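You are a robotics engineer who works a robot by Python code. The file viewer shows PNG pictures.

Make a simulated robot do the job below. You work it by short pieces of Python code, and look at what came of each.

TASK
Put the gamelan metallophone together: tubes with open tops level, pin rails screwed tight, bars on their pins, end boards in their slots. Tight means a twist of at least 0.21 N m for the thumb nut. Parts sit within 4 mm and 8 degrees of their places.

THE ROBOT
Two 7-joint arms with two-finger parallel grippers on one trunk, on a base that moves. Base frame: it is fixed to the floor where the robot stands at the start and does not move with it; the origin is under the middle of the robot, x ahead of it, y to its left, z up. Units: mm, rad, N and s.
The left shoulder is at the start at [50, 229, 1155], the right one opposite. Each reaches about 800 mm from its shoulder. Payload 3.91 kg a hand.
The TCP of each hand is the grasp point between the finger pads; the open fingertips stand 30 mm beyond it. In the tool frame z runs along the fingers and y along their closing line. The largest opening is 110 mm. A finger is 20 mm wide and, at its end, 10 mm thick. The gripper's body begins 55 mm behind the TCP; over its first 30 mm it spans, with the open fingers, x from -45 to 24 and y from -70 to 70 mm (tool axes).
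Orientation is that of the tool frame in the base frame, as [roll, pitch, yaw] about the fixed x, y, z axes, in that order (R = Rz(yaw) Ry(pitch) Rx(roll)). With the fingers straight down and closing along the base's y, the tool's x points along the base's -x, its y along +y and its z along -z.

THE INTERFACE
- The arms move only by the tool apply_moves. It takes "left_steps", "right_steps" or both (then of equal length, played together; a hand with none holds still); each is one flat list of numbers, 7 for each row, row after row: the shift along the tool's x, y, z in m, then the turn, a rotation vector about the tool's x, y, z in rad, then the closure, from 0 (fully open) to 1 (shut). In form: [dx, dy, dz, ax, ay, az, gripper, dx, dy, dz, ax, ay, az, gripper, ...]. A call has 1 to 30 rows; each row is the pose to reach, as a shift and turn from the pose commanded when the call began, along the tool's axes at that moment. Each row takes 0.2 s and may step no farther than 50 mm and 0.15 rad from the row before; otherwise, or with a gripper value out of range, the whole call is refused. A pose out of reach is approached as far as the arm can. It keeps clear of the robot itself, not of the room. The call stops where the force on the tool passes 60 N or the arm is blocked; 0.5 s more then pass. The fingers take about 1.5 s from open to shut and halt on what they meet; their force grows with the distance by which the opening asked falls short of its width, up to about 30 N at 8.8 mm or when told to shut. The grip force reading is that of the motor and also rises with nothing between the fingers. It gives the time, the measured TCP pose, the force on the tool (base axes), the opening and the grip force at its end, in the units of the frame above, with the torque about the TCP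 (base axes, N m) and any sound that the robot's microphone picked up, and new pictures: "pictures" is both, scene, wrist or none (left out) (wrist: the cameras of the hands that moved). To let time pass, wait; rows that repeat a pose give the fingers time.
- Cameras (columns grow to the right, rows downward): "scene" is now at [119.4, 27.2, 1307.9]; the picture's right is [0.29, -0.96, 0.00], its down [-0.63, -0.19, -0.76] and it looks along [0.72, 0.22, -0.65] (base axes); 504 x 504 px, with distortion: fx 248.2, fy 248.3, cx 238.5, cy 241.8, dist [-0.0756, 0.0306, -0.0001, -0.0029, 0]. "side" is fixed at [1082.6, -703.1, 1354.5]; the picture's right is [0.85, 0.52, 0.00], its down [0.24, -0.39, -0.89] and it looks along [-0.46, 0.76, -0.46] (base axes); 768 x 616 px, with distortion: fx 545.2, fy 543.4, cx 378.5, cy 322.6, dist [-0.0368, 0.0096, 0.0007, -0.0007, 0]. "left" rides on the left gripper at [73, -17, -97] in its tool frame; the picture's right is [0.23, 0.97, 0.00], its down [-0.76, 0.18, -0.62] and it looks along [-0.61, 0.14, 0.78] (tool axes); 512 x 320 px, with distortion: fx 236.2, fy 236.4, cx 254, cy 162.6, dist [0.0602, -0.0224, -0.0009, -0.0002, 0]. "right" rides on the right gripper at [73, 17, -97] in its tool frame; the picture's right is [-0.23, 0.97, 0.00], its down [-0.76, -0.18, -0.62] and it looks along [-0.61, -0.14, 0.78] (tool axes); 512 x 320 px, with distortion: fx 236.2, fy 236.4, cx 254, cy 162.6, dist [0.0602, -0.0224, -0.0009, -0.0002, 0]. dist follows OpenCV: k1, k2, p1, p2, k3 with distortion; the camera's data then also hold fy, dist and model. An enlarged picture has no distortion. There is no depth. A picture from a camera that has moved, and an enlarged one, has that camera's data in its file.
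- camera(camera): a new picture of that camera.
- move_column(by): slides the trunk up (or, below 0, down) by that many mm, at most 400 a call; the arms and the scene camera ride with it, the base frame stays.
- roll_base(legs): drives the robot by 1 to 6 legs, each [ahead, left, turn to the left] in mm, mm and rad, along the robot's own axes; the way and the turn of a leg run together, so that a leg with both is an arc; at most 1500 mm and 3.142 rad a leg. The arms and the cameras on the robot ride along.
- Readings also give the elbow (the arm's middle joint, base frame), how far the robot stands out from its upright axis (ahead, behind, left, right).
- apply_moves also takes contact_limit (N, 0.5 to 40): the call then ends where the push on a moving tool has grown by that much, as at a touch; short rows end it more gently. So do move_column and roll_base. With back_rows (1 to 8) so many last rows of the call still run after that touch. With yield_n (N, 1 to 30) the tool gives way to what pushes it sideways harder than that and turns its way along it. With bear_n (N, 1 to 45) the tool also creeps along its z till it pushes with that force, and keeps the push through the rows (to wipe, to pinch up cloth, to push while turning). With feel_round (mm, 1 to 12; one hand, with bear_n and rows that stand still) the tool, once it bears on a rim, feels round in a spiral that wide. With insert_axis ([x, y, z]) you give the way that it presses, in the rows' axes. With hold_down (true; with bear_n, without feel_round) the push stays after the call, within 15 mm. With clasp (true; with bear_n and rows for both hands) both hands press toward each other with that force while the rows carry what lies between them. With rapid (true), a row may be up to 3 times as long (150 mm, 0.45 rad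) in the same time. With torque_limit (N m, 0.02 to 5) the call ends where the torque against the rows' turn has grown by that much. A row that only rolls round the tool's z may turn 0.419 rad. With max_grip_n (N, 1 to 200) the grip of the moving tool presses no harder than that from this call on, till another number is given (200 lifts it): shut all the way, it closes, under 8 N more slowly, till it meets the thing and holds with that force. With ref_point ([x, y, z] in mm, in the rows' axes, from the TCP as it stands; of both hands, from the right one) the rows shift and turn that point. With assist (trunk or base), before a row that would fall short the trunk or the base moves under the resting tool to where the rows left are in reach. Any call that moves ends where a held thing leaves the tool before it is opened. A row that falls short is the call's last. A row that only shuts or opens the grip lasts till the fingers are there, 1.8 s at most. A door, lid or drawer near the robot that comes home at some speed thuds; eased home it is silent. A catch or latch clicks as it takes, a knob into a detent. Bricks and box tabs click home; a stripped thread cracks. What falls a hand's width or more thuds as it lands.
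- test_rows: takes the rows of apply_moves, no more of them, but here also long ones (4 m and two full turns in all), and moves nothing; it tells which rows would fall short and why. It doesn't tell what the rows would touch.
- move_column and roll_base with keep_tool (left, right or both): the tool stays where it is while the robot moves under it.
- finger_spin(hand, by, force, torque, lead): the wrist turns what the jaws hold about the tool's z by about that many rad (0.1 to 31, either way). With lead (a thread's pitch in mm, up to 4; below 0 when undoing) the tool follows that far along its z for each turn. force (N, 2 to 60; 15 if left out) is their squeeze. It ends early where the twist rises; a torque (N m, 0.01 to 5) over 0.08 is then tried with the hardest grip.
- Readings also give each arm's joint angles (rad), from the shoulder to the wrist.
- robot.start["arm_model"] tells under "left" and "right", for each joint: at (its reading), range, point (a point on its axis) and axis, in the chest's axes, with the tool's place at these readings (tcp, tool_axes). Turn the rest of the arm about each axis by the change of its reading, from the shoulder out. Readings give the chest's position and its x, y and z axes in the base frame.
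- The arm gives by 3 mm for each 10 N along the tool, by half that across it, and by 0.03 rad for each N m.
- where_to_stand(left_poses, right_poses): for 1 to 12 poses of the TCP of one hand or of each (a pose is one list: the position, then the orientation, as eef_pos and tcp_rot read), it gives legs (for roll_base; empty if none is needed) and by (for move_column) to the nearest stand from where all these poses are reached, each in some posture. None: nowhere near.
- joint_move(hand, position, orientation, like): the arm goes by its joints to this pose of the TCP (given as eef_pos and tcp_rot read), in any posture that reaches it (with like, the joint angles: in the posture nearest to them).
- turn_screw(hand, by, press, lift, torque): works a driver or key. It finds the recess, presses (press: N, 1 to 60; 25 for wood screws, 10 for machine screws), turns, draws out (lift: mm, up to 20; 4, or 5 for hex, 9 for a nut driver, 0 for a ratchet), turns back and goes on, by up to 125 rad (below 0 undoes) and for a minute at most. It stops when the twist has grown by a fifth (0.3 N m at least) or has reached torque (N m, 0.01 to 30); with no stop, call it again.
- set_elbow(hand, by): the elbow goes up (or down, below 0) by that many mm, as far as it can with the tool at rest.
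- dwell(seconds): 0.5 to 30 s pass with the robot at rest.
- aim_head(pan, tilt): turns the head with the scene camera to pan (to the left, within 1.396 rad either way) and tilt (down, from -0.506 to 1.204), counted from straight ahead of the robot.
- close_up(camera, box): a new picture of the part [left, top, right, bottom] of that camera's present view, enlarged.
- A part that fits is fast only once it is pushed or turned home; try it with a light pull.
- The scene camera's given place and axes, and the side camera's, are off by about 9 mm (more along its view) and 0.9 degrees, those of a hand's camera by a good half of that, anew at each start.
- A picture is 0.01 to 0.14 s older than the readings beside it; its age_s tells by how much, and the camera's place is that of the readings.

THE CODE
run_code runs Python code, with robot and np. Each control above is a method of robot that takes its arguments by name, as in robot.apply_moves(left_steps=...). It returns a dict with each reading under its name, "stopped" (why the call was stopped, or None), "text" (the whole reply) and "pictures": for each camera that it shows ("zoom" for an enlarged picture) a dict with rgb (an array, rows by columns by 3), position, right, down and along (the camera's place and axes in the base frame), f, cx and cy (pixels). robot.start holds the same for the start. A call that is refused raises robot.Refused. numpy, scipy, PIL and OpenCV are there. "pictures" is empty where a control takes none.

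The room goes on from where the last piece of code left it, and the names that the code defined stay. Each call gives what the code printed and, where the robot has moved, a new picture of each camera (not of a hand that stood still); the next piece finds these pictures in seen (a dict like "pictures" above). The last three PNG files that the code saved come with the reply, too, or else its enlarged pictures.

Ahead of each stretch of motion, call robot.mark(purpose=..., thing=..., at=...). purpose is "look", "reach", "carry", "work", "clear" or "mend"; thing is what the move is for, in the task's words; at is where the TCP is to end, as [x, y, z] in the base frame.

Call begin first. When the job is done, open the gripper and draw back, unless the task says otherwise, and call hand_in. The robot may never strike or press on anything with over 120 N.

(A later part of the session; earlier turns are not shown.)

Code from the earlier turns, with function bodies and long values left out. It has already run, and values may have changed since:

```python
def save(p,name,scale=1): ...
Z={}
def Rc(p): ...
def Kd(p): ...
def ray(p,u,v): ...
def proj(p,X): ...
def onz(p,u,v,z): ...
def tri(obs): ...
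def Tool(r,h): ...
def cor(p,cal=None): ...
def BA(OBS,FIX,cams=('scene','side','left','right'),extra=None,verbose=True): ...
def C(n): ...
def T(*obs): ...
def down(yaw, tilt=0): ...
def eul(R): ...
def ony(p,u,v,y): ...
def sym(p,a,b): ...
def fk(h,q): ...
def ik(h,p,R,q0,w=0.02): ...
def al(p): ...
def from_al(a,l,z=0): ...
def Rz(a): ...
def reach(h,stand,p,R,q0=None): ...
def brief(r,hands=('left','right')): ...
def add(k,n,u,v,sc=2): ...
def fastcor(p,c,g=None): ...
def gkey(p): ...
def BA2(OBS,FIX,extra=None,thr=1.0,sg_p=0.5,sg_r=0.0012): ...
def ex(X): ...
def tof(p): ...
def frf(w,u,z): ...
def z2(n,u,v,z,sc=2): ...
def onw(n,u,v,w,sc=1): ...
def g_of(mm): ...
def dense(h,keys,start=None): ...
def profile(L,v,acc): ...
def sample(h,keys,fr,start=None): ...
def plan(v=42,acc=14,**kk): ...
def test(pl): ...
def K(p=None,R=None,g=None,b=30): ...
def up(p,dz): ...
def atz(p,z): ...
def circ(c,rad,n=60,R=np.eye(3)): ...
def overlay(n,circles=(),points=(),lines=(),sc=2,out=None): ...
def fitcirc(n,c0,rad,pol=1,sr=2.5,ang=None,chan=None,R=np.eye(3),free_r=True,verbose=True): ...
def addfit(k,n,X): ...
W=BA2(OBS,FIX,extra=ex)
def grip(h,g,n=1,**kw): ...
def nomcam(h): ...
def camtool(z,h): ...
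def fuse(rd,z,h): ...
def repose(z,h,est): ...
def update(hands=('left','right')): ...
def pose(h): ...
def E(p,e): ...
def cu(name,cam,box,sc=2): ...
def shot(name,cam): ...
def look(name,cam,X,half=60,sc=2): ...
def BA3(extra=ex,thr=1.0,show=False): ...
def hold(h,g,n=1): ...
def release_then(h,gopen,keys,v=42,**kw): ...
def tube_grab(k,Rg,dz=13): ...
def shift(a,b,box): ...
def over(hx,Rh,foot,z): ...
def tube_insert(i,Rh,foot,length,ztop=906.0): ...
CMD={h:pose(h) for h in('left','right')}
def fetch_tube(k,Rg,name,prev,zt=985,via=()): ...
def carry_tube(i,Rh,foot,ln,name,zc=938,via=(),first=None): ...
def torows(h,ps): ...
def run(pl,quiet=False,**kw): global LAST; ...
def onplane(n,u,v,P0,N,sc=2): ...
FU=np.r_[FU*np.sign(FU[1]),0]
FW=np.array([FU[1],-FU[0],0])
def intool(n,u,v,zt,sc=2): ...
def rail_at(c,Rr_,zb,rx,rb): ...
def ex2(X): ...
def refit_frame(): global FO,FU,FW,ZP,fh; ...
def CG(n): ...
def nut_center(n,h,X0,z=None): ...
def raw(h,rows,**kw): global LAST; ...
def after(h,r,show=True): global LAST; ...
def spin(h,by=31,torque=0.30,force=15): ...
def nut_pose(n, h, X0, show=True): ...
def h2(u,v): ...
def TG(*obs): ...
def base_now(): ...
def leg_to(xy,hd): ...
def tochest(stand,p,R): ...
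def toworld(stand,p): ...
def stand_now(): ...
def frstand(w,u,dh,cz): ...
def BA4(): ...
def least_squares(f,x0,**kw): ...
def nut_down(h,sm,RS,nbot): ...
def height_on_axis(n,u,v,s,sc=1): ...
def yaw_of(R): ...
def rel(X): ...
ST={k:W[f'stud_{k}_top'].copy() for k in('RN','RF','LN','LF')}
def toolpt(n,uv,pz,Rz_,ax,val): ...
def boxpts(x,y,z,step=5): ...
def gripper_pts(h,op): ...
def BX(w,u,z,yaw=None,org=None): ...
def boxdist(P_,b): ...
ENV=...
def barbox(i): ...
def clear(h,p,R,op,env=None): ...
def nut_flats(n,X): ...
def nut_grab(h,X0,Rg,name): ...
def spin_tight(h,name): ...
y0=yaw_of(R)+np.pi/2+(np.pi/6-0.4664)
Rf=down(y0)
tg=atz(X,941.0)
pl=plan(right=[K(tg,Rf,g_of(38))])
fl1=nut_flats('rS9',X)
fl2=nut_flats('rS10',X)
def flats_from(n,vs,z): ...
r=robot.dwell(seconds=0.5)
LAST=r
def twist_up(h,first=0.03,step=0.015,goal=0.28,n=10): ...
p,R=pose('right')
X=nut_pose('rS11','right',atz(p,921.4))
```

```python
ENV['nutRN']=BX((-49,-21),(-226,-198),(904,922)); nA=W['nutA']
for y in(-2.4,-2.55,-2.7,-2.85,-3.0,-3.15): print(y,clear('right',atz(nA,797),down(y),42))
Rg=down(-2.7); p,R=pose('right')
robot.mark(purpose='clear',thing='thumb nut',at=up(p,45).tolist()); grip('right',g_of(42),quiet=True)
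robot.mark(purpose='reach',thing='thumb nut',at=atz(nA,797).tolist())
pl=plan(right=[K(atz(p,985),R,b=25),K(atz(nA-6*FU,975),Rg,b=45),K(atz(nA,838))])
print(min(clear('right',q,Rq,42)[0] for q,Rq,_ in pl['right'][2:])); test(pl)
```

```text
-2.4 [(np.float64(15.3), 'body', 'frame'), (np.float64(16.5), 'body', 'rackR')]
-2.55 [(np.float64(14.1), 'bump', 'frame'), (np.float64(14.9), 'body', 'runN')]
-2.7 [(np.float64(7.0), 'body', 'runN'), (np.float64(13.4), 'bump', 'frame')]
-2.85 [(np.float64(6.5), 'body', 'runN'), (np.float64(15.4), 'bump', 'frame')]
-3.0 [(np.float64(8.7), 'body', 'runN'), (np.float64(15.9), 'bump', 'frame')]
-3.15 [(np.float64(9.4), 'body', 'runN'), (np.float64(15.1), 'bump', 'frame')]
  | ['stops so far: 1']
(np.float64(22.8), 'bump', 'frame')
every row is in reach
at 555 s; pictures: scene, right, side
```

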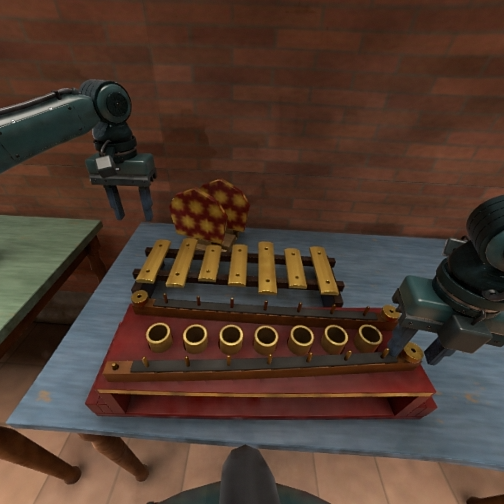

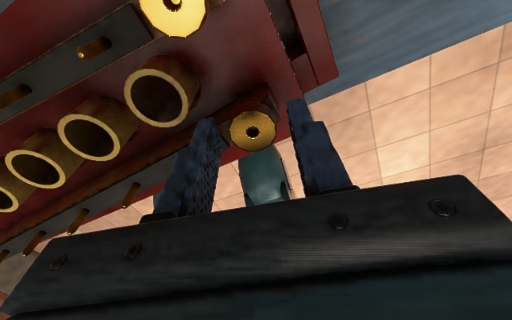

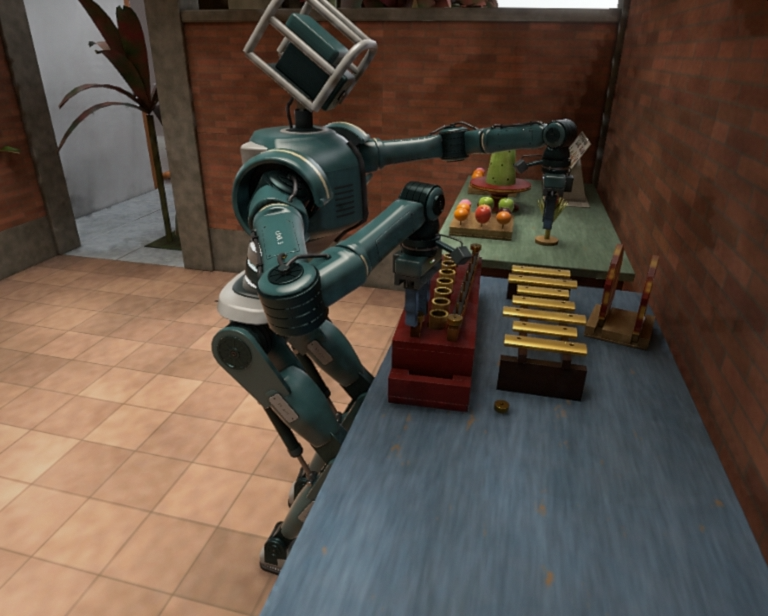

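```python
Rg=down(-2.45); p,R=pose('right')
pl=plan(right=[K(atz(p,985),R,b=25),K(atz(nA-6*FU,975),Rg,b=45),K(atz(nA,838))]); run(pl)
ntop,nbot=nut_grab('right',nA,Rg,'rNA')
p,R=pose('right'); s=ST['LN']; RS=down(0.25)
robot.mark(purpose='carry',thing='thumb nut',at=over(s,RS,nbot,910).tolist())
pl=plan(right=[K(atz(p-3*FU,995),Rg,b=50),K(frf(30,0,995),down(-1.1),b=150),K(over(s,RS,nbot,958),RS,b=12),K(over(s,RS,nbot,947))]); print(len(pl['right'])); test(pl)
```

```text
[right 12 rows t=557.6] at [848.9 117.6 838.6] err [-0.3 -2.7  0.6] rot err [  1.3   1.9 -13.5] meas-cmd [ -0.3  -2.7   0.6   1.3   2.  -14.1] F [-0.4, -0.4, 0.7] T [0.01, -0.02, 0.02] open 42.3 gf 0.1 q [1.15, 0.95, -1.25, 1.63, -1.81, 1.56, 0.31] cz 1111.0
  | ['stops so far: 1']
nut at [849.  120.6 775.9]
[right 3 rows t=559.6] at [849.7 120.3 798.1] err [ 0.7 -0.3  1.1] rot err [-7.6  1.1  4.7] meas-cmd [ 0.4 -2.3  1.5 -6.7  2.5 -5.8] F [0.2, -0.3, 0.3] T [0.03, -0.03, -0.01] open 42.3 gf 0.0 q [1.09, 0.92, -1.28, 1.58, -1.86, 1.48, 0.29] cz 1110.9
  | ['stops so far: 1']
[right 1 rows t=560.4] at [849.6 120.4 798.2] err [-0.1  0.1  0.1] rot err [ 0.2 -0.1  0.1] meas-cmd [ 0.2 -1.6  1.3 -4.8  1.8 -4.3] F [0.3, -0.1, -0.2] T [0.03, -0.02, 0.03] open 25.5 gf 30.2 q [1.09, 0.92, -1.28, 1.58, -1.86, 1.48, 0.29] cz 1110.9
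  | ['stops so far: 1']
  fit rNAg: [848.7, 119.83, 775.8] d=[-0.01, -0.0] r=3.93 inl=69/72
in tool [-0.99, -0.25, 22.41]
29
every row is in reach
at 560 s; pictures: scene, right, side, rNAg.png
```

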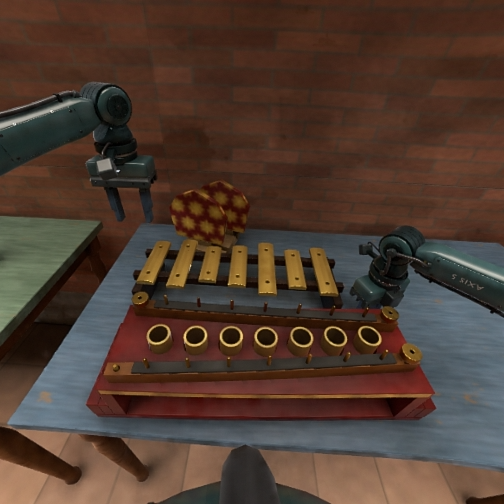

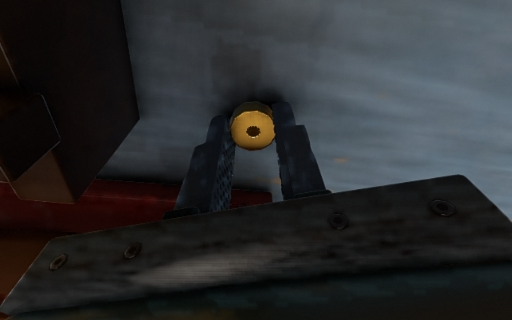

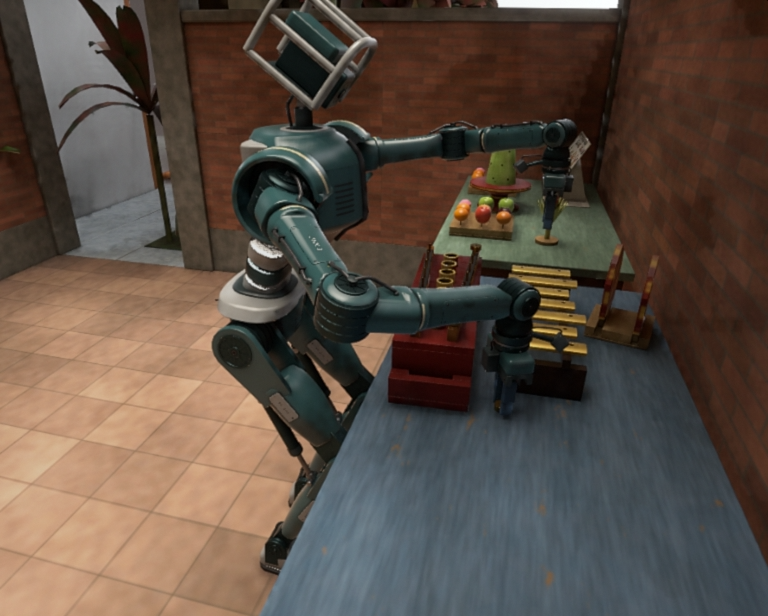

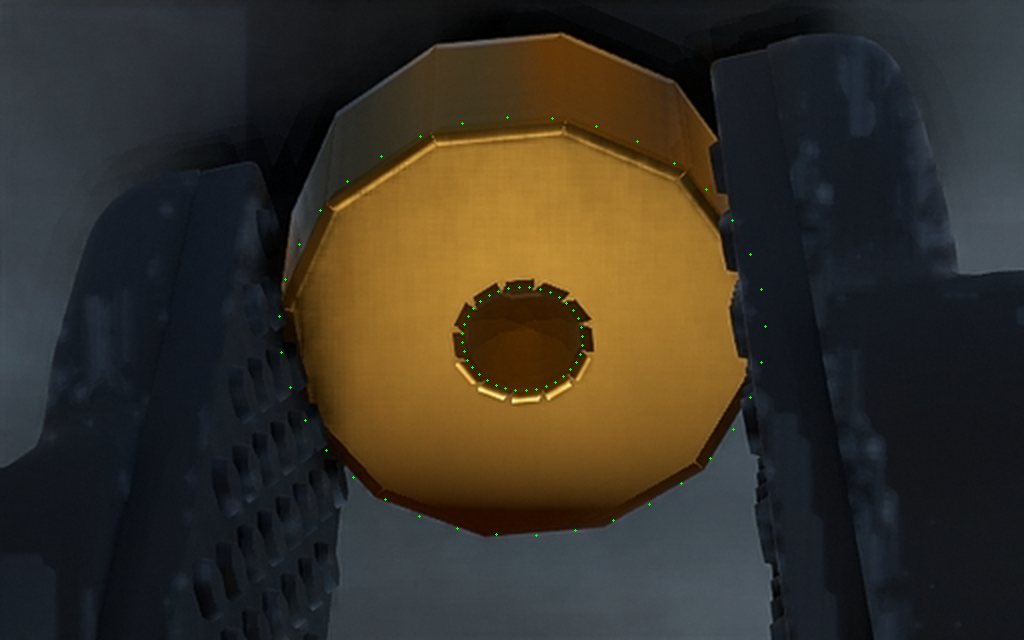

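```python
run(pl)
p,R=pose('right'); look('rS12','right',[s,p+R@ntop],half=40); overlay('rS12',points=[s,p+R@ntop],circles=[(s,2)])
look('rS13','right',p+R@ntop,half=50); look('sS10','scene',p+R@ntop,half=25,sc=1)
```

```text
[right 29 rows t=566.7] at [508.4 496.8 985.3] err [1.3 1.6 0.3] rot err [ 4.7  2.4 -9.3] meas-cmd [ 1.3  1.6  0.3  4.7  2.4 -9.3] F [-0.8, -0.2, -0.8] T [-0.02, -0.04, 0.02] open 25.5 gf 29.7 q [1.68, -0.27, -1.43, 1.52, -1.48, 1.69, -1.23] cz 1103.1
  | ['stops so far: 1']
at 567 s; pictures: scene, right, side, rS12.png, rS13.png, sS10.png
```

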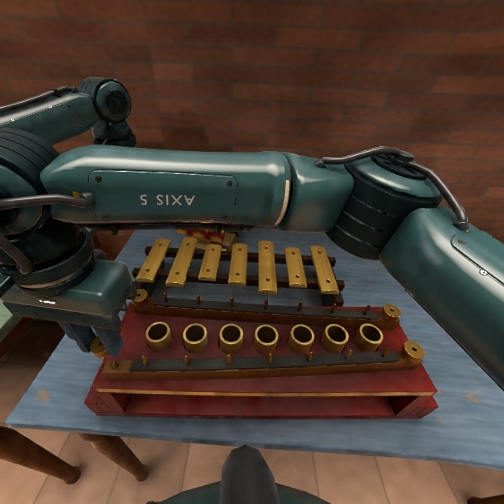

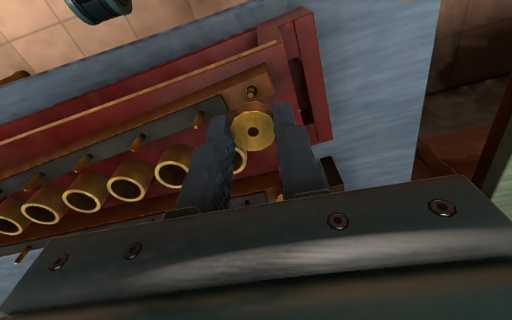

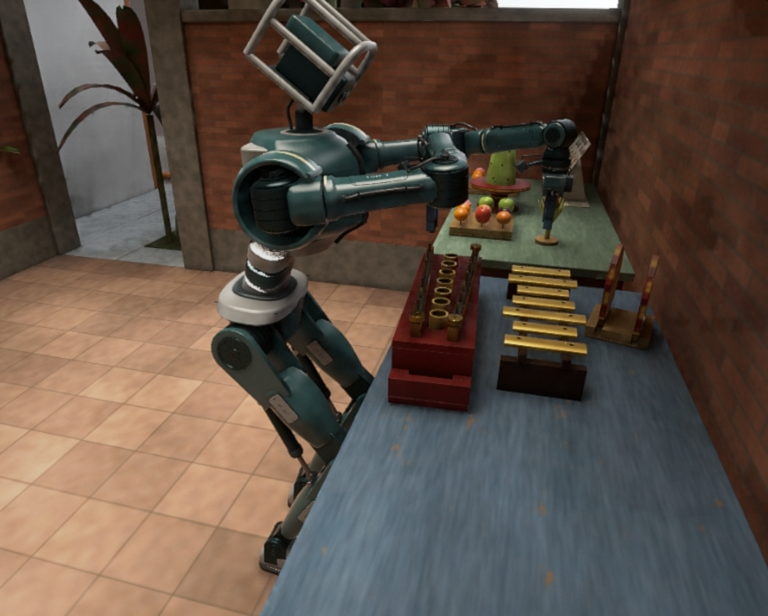

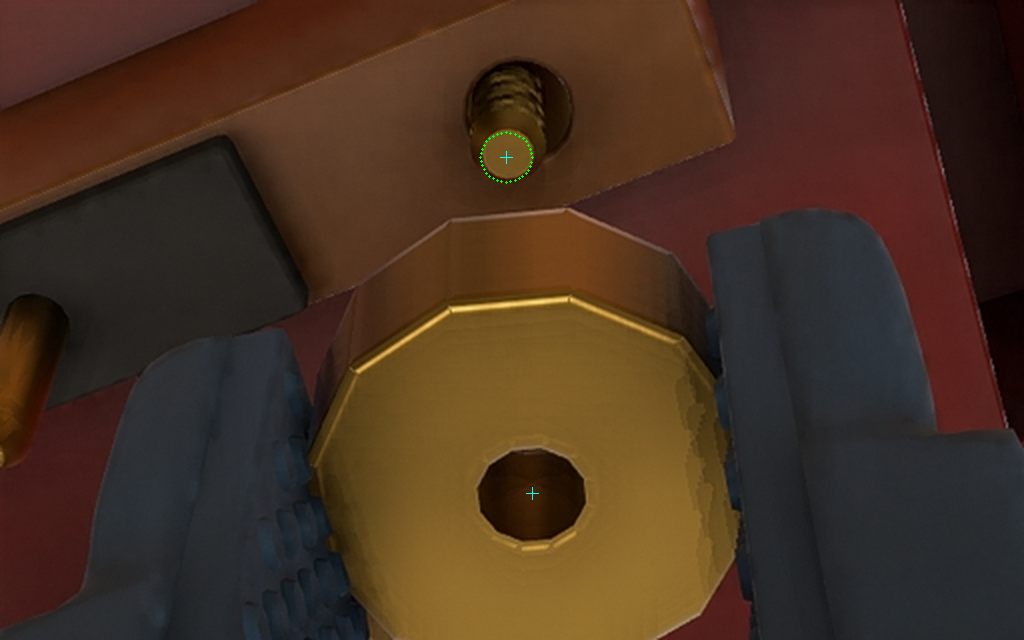

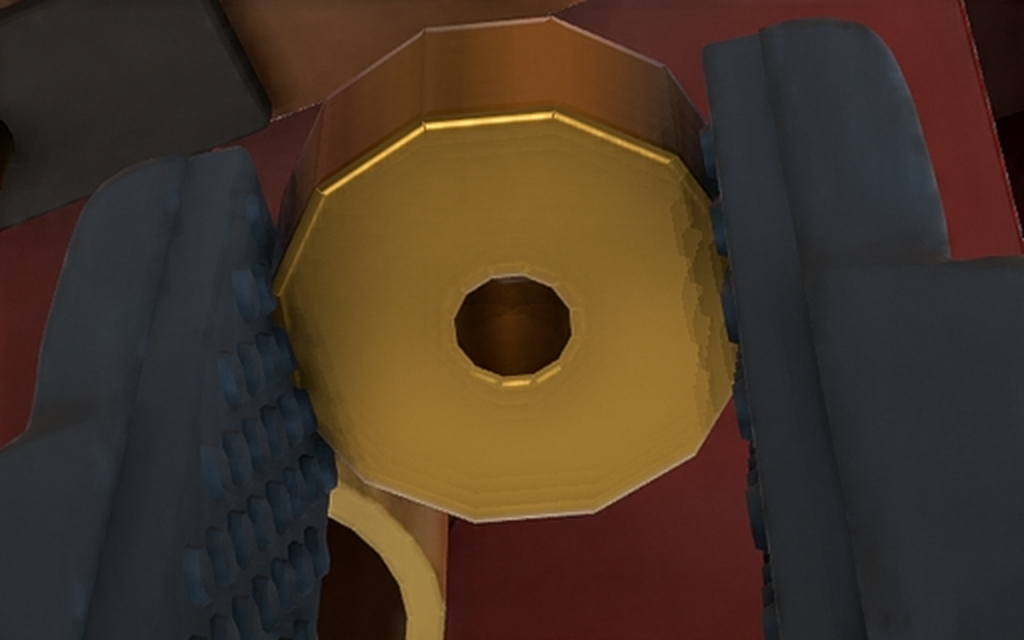

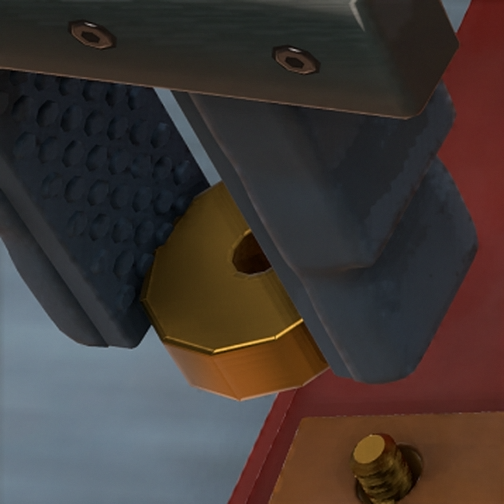

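```python
import inspect
print(ST, s, nbot, ntop)
print(z2('rS12',507,156,s[2]))
print(pose('right'))
```

```text
{'RN': array([674.8, 104.3, 915.2]), 'RF': array([740. , 128.1, 915.3]), 'LN': array([508. , 495.1, 915.1]), 'LF': array([615.8, 534.4, 915.1])} [508.  495.1 915.1] [-0.9 -0.3 38. ] [-1.  -0.2 22.4]
[507.9 495.1 915.1]
(array([508.4, 496.8, 985.3]), array([[-1. , -0.2, -0. ],
       [-0.2,  1. ,  0. ],
       [ 0. ,  0. , -1. ]]))
at 567 s; pictures: none, as the robot has not moved
```

```python
sm=z2('rS12',507,156,s[2])
robot.mark(purpose='carry',thing='thumb nut onto its stud',at=list(map(float,over(sm,RS,nbot,911))))
zb=nut_down('right',sm,RS,nbot)
print(LAST['text'])
```

```text
[right 15 rows t=569.4] at [507.6 494.  953.4] err [ 0.7 -1.2  8.9] rot err [-3.1 -0.4 -0.6] meas-cmd [ 1.7 -0.   0.   0.4  1.4 -7.6] F [0.3, 0.2, 0.1] T [0.01, -0.02, -0.02] open 25.5 gf 30.2 q [1.63, -0.26, -1.49, 1.54, -1.52, 1.64, -1.23] cz 1103.1
  | ['stops so far: 1', "stopped in row 9 (right hand): the force on the tool changed by as much as was asked; the commanded pose now lies on the row's line, as far along as the tool got"]
nut bottom [508.6 493.8 915.4] stud [507.9 495.1 915.1]
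time_s: 569.4
left_eef_pos: [756.5, 640.9, 999.5]
left_tcp_rot: [-3.14, 0.001, -2.839]
left_ft_force: [0.6, 0.6, 0.3]
left_torque: [0.02, -0.02, -0.01]
left_opening: 51.5
left_gripper_force: 0.1
left_joint angles: [1.66, 0.541, -1.436, 1.15, 1.567, -1.765, 0.562]
left_elbow: [469.2, 696.0, 1130.3]
right_eef_pos: [507.9, 493.5, 953.3]
right_tcp_rot: [-3.138, -0.001, -2.892]
right_ft_force: [0.3, 0.2, 0.1]
right_torque: [0.01, -0.02, -0.02]
right_opening: 25.5
right_gripper_force: 30.2
right_joint angles: [1.628, -0.26, -1.491, 1.543, -1.515, 1.641, -1.23]
right_elbow: [655.5, 236.4, 1122.0]
right joints allow a turn about the tool's z of: [4.189, -1.745]
trunk travel left (down, up): [-324.0, 179.0]
robot x, y, heading: [289.1, 235.4, 0.35]
stands out: [624.0, 295.0, 438.0, 295.0]
chest position: [290.9, 237.3, 1103.1]
chest axes: [[0.9385, 0.3453, 0.0], [-0.3453, 0.9385, 0.0], [0.0, 0.0, 1.0]]
head pan, tilt: [0.0, 0.661]
stops so far: 1
stopped in row 9 (right hand): the force on the tool changed by as much as was asked; the commanded pose now lies on the row's line, as far along as the tool got
at 569 s; pictures: scene, right, side
```

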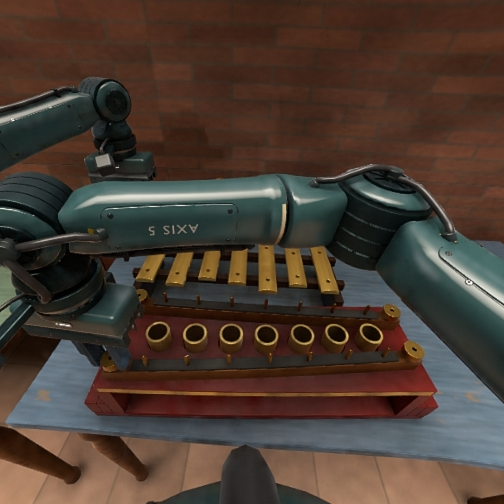

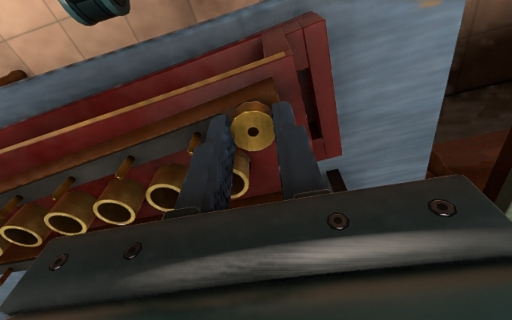

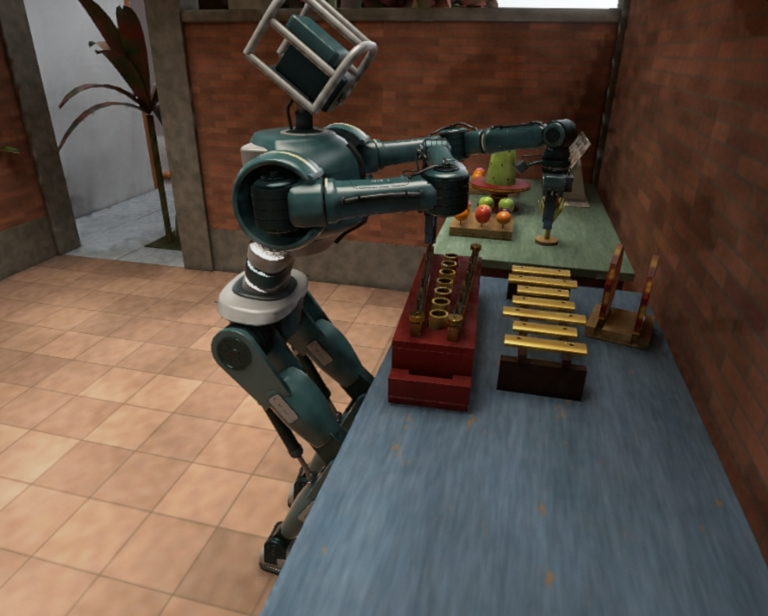

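```python
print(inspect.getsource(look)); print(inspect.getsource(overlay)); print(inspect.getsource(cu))
p,R=pose('right'); print(p,R, CMD['right'])
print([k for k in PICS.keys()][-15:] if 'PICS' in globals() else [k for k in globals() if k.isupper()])
look('rS14','right',atz(sm,915),half=50,sc=2)
```

```text
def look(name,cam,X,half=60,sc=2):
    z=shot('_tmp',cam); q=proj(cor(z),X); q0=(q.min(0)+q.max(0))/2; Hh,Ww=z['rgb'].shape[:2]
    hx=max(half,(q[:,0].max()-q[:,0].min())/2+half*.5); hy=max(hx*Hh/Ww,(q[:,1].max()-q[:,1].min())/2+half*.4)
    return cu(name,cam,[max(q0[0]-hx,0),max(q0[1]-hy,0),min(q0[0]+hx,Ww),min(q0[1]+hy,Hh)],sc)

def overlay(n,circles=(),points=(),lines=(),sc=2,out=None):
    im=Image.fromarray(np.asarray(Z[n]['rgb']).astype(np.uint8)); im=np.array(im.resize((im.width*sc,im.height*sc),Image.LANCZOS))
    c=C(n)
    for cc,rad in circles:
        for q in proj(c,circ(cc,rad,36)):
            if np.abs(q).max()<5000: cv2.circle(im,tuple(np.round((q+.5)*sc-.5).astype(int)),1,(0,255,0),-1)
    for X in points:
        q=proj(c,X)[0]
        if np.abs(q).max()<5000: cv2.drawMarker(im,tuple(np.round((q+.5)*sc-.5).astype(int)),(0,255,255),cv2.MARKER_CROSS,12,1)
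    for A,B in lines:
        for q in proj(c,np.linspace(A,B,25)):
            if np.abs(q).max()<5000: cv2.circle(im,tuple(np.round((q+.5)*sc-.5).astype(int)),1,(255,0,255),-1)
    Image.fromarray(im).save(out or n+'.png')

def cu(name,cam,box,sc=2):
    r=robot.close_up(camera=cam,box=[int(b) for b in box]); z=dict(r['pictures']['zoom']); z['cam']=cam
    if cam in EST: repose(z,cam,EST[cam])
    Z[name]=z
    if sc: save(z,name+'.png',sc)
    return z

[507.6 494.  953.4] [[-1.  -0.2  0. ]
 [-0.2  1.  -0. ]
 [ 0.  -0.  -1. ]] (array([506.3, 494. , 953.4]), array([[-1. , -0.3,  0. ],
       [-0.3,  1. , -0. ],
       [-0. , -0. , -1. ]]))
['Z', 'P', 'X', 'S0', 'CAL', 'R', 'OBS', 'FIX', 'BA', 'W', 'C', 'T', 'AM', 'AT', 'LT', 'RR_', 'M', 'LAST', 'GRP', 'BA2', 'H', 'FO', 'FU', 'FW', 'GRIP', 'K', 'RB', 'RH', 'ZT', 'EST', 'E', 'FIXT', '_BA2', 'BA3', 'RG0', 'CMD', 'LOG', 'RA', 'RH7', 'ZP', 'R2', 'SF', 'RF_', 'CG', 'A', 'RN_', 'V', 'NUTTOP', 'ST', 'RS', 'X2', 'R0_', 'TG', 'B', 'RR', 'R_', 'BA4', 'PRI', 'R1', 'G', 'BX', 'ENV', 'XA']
at 569 s; pictures: rS14.png
```

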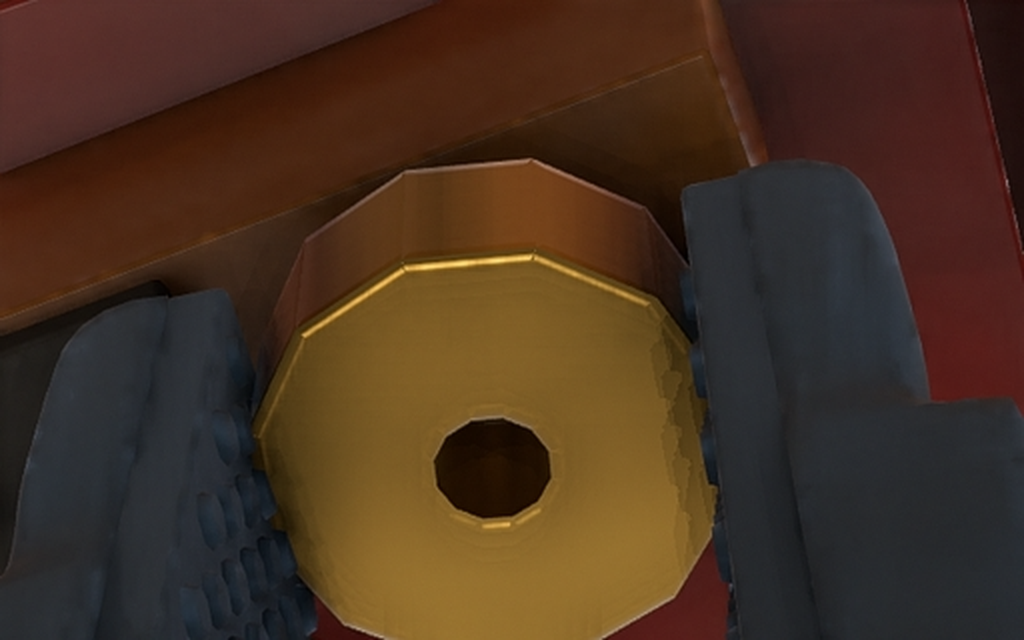

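View /tmp/rS12.png

```text
The path /tmp/rS12.png does not exist. Please provide a valid path.
```

```python
import os; print(os.getcwd()); save(Z['rS12'],'a12.png',2)
print(z2('rS14',704,56,904.4), z2('rS14',166,295,907.4))
print(z2('rS14',492,471,953.4-22.41), intool('rS14',492,471,22.41))
```

```text
/workdir/runs/start0
[494.9 506.8 904.4] [510.5 472.7 907.4]
[508.9 493.9 931. ] [-1.3 -0.3 22.4]
at 569 s; pictures: a12.png
```

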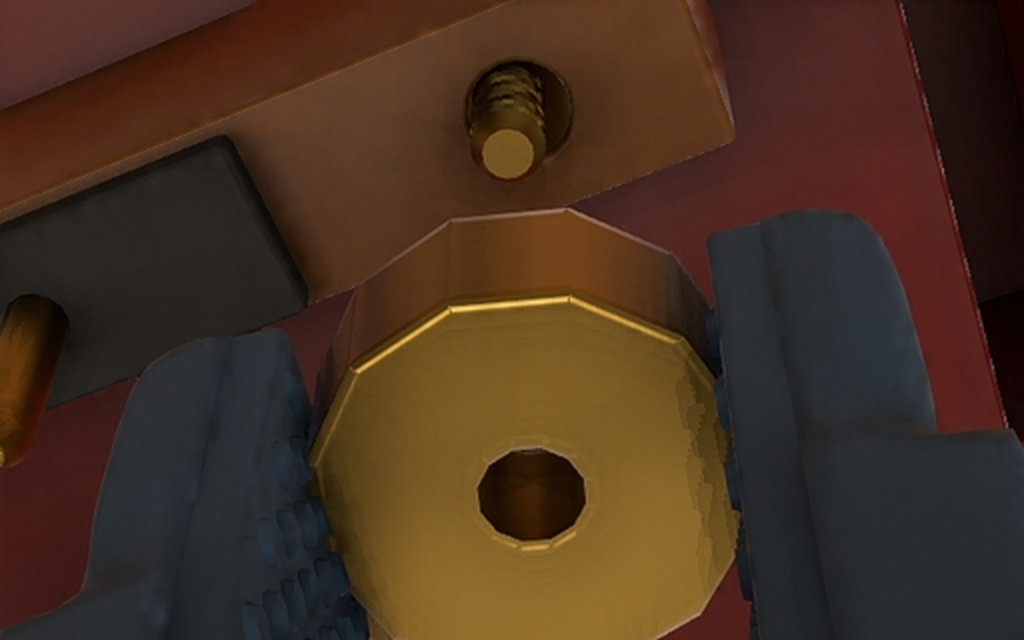

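```python
f12=z2('rS12',227,135,906.5); f14=z2('rS14',160,280,906.5); print(f12,f14,f14-f12)
# rail edge points
e12=[z2('rS12',u,v,904.4) for u,v in[(0,213),(300,88),(510,2)]]; e14=[z2('rS14',u,v,904.4) for u,v in[(10,318),(210,238),(704,56)]]
print([tof(x) for x in e12]); print([tof(x) for x in e14])
c12=z2('rS12',689,2,904.4); c14=z2('rS14',704,56,904.4); print(tof(c12),tof(c14),tof(z2('rS12',729,138,904.4)),tof(z2('rS14',748,165,904.4)))
print(tof(sm),tof(z2('rS14',492,471,953.4-22.41)))
p,R=pose('right'); print(tof(p+R@nbot), tof(p+R@ntop))
for u,v in[(403,172),(532,159),(643,208),(305,243)]: print(tof(z2('rS14',u,v,915.4)))
for u,v in[(403,264),(535,253),(655,296),(298,334)]: print(tof(z2('rS14',u,v,930.6)))
```

```text
[509.9 472.4 906.5] [509.9 472.2 906.5] [-0.1 -0.1  0. ]
[array([-62.7, 168.7, 904.4]), array([-64.2, 196.7, 904.4]), array([-65. , 215.2, 904.4])]
[array([-63.2, 178.7, 904.4]), array([-64.2, 193.6, 904.4]), array([-65.6, 227.5, 904.4])]
[-60.3 228.5 904.4] [-65.6 227.5 904.4] [-48.4 228.3 904.4] [-57.7 228.2 904.4]
[-57.4 212.2 915.1] [-56.8 210.7 931. ]
[-57.2 210.7 915.4] [-57.1 210.8 931. ]
[-69.  209.3 915.4]
[-67.3 216.8 915.4]
[-62.2 222.1 915.4]
[-66.7 202.1 915.4]
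[-70.5 210.3 930.6]
[-68.8 217.3 930.6]
[-64.2 222.6 930.6]
[-68.4 203.4 930.6]
at 569 s; pictures: none, as the robot has not moved
```

```python
p,R=pose('right'); pc,Rc=CMD['right']
d=1.5*FU-0.6*FW; d=np.r_[d[:2],0]
dt=R.T@d/1000
robot.mark(purpose='carry',thing='thumb nut onto its stud',at=list(map(float,p+d-[0,0,4])))
r=raw('right',[[dt[0],dt[1],0,0,0,0,1.0]]*5,bear_n=5)
print(r['text'])
p,R=pose('right'); print(p+R@nbot, tof(p+R@nbot))
look('rS15','right',atz(sm,915),half=50,sc=2);
```

```text
Traceback (most recent call last):
  File "code61", line 7, in after
    LAST=r; update()
            ~~~~~~^^
  File "code30", line 18, in update
    z=robot.camera(camera=h)['pictures'][h]; EST[h]=fuse(Tool(LAST,h),z,h)
                                                    ~~~~^^^^^^^^^^^^^^^^^^
  File "code30", line 11, in fuse
    p1,R1=rd; p2,R2=camtool(z,h)
                    ~~~~~~~^^^^^
  File "code30", line 8, in camtool
    t,Rt=nomcam(h); U,_,Vt=np.linalg.svd(Rc(z)); R=(U@Vt)@Rt.T
                                         ~~^^^
TypeError: 'numpy.ndarray' object is not callable
at 571 s; pictures: scene, right, side
```

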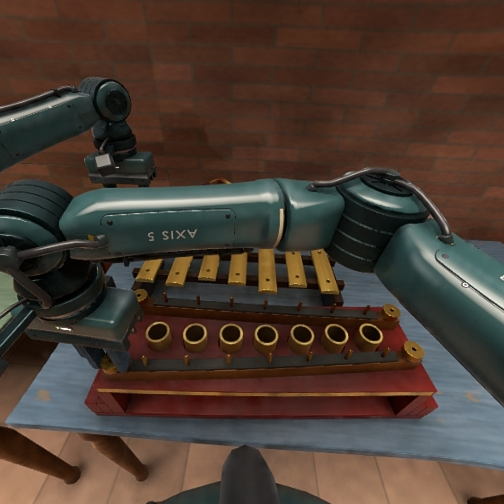

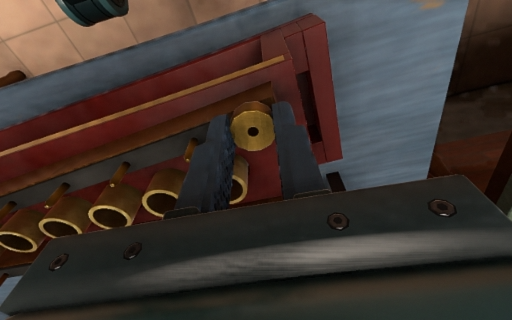

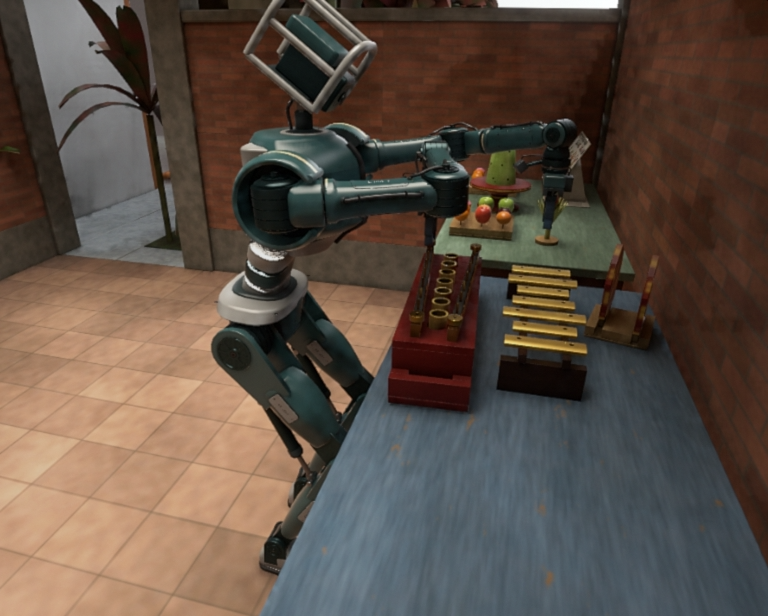

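```python
def Rc(p): return np.array([p['right'],p['down'],p['along']],float).T
after('right',LAST)
p,R=pose('right'); print(p+R@nbot, tof(p+R@nbot))
look('rS15','right',atz(sm,915),half=50,sc=2);
print(z2('rS12',507,156,s[2]))
```

```text
[right t=570.6] at [506.5 495.6 948.2] tilt [ 0.3 -2.4] F [0.6, -1.0, 4.9] T [-0.04, 0.02, -0.01] open 25.5 gf 30.2 q [1.62, -0.26, -1.5, 1.54, -1.52, 1.63, -1.23] cz 1103.3
  | ['stops so far: 1']
[507.5 495.4 910.2] [-57.6 212.6 910.2]
[507.9 495.1 915.1]
at 571 s; pictures: rS15.png
```

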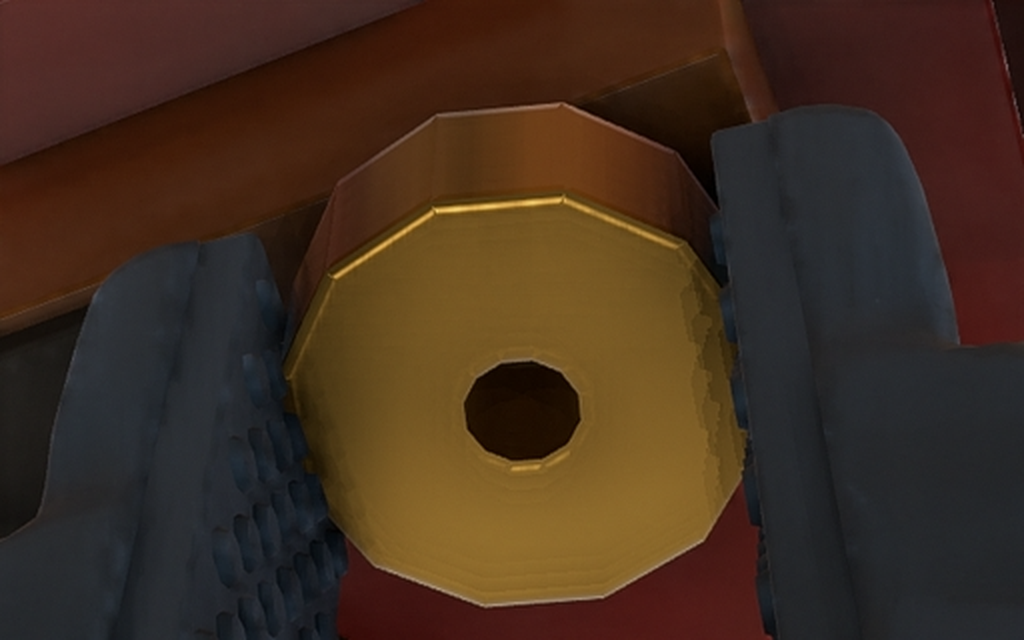

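```python
p,R=pose('right')
robot.mark(purpose='work',thing='thumb nut',at=list(map(float,p)))
a_=np.array([0.1,0.3,0.6,0.95,1.3,1.65,2.0,2.35,2.7,3.05,3.35,3.6,3.78,3.88,3.9])
try:
    r=raw('right',[[0,0,0,0,0,a,1.0] for a in a_],bear_n=4,ref_point=[-1.0,-0.25,0.0])
except robot.Refused as e:
    print('refused',e)
    a_=np.linspace(0.13,3.9,30)
    r=raw('right',[[0,0,0,0,0,a,1.0] for a in a_],bear_n=4,ref_point=[-1.0,-0.25,0.0])
p,R=pose('right'); print(p+R@nbot, tof(p+R@nbot), yaw_of(R))
X=nut_pose('rS16','right',p+R@ntop); print(X, R.T@(X-p))
```

```text
[right t=574.0] at [507.7 495.3 947.6] tilt [ 0.5 -0.7] F [-0.6, -0.5, 5.2] T [0.03, 0.06, 0.08] open 25.5 gf 30.4 q [1.73, -0.26, -1.59, 1.54, -1.41, 1.52, 2.66] cz 1103.2
  | ['stops so far: 1']
[507.1 496.  909.6] [-57.8 213.2 909.6] 2.629434612522164
  fit rS16: [507.07, 495.9, 925.2] d=[-0.01, -0.0] r=3.92 inl=67/72
[507.1 495.9 925.2] [-0.9 -0.2 22.4]
at 574 s; pictures: scene, right, side, rS16.png
```

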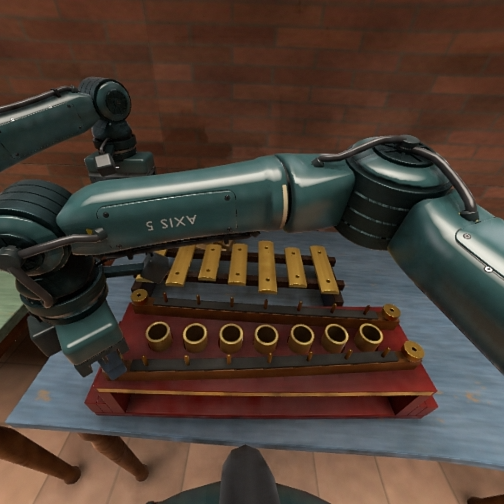

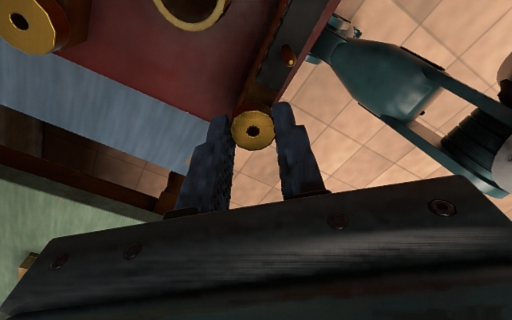

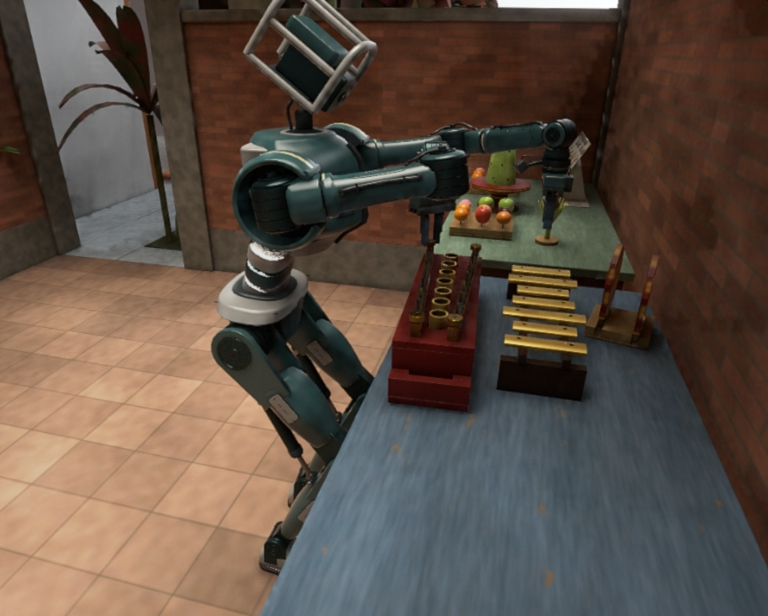

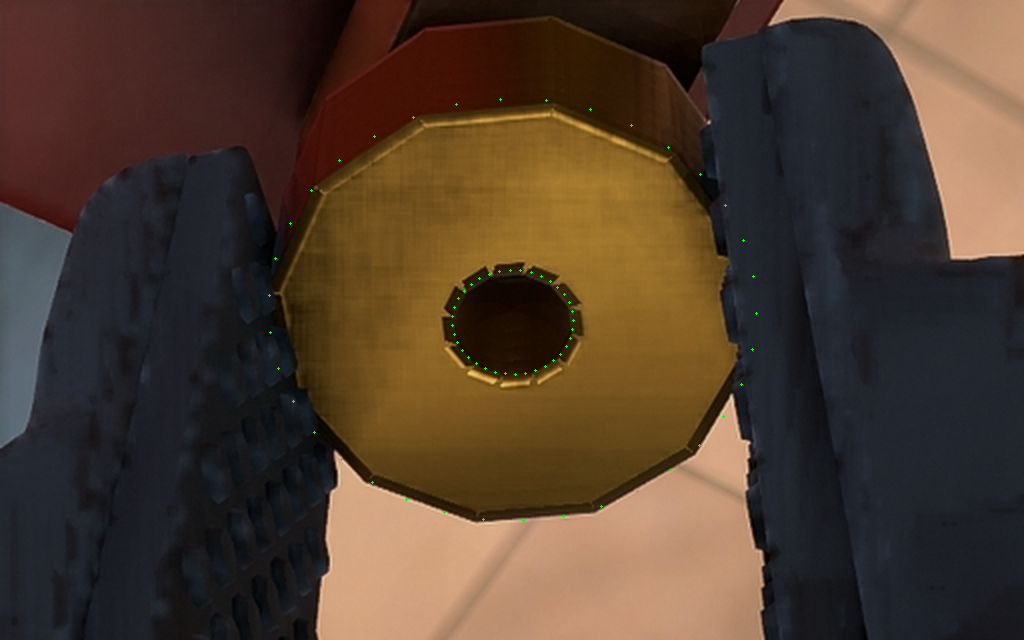

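```python
p,R=pose('right'); g=g_of(35)
robot.mark(purpose='work',thing='thumb nut',at=list(map(float,atz(sm,941.5))))
sh=[-0.0009,-0.0002,0.0022]
rows=[[0,0,0,0,0,0,g],sh+[0,0,-0.1,g]]+[sh+[0,0,-a,g] for a in [0.4,0.8,1.2,1.6,2.0,2.4,2.8,3.2,3.6,4.0,4.3,4.5,4.6]]
r=raw('right',rows)
p,R=pose('right')
X=nut_pose('rS17','right',atz(sm,925.2)); print(X, R.T@(X-p))
print(r['text'].split('right joints allow')[1][:60])
```

```text
[right t=578.0] at [508.1 495.1 943.3] tilt [ 8.1 -2.8] F [-0.2, -0.1, -0.1] T [-0.02, -0.02, 0.01] open 35.1 gf 0.1 q [1.63, -0.26, -1.52, 1.54, -1.52, 1.61, -1.94] cz 1103.1
  | ['stops so far: 1']
  fit rS17: [507.75, 495.05, 925.2] d=[-0.01, -0.01] r=3.31 inl=72/72
[507.8 495.  925.2] [ 0.3  0.4 18.1]
 a turn about the tool's z of: [4.887, -1.047]
trunk travel
at 578 s; pictures: scene, right, side, rS17.png
```

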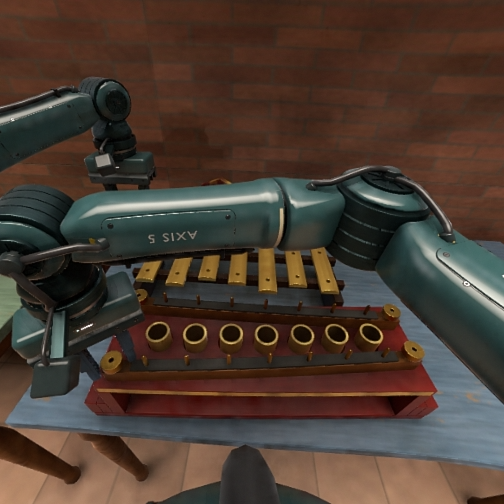

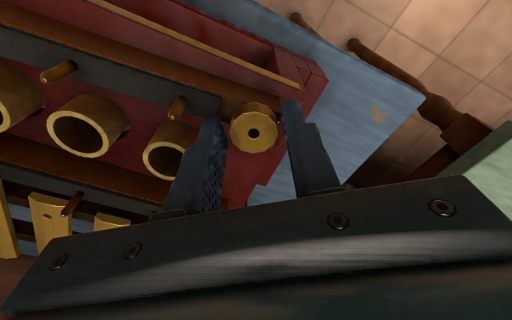

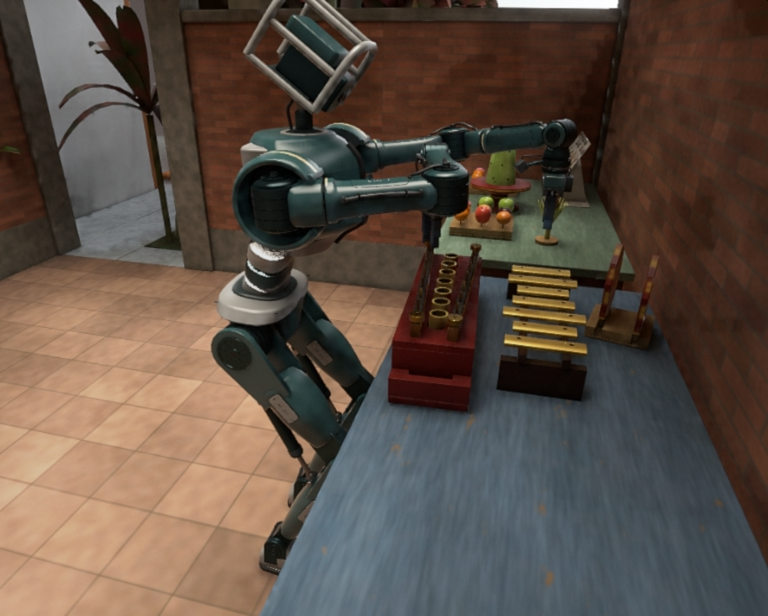

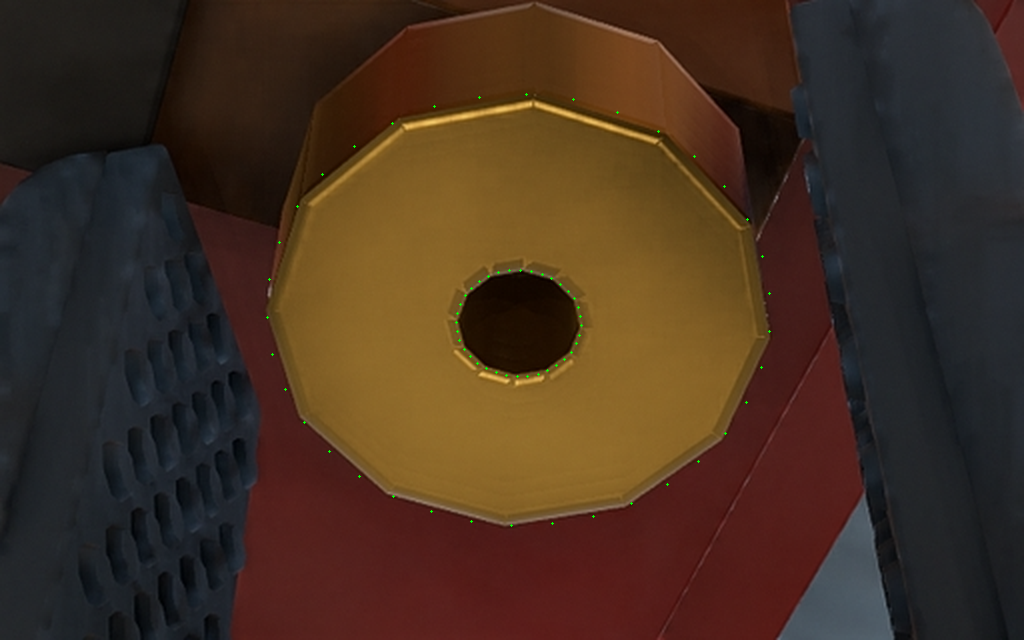

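```python
r=spin('right'); 
p,R=pose('right')
X=nut_pose('rS18','right',atz(sm,922)); print(X, R.T@(X-p))
print(r['text'].split('right joints allow')[1][:60])
```

```text
[right t=636.9] at [507.  494.9 940.9] tilt [-11.1  -2.2] F [0.3, -0.4, -0.8] T [0.01, 0.05, -0.01] open 40.3 gf 0.1 q [1.88, -0.27, -1.72, 1.54, -1.25, 1.35, 2.56] cz 1103.0
  | ['stops so far: 1', 'fingers rolled: 20.246', 'strokes: 7']
  fit rS18: [507.79, 494.51, 922.0] d=[0.0, -0.0] r=3.88 inl=70/72
[507.8 494.5 922. ] [ 1.1 -0.1 18.9]
Traceback (most recent call last):
  File "code114", line 4, in <module>
    print(r['text'].split('right joints allow')[1][:60])
          ~~~~~~~~~~~~~~~~~~~~~~~~~~~~~~~~~~~~~^^^
IndexError: list index out of range
at 637 s; pictures: scene, right, side, rS18.png
```

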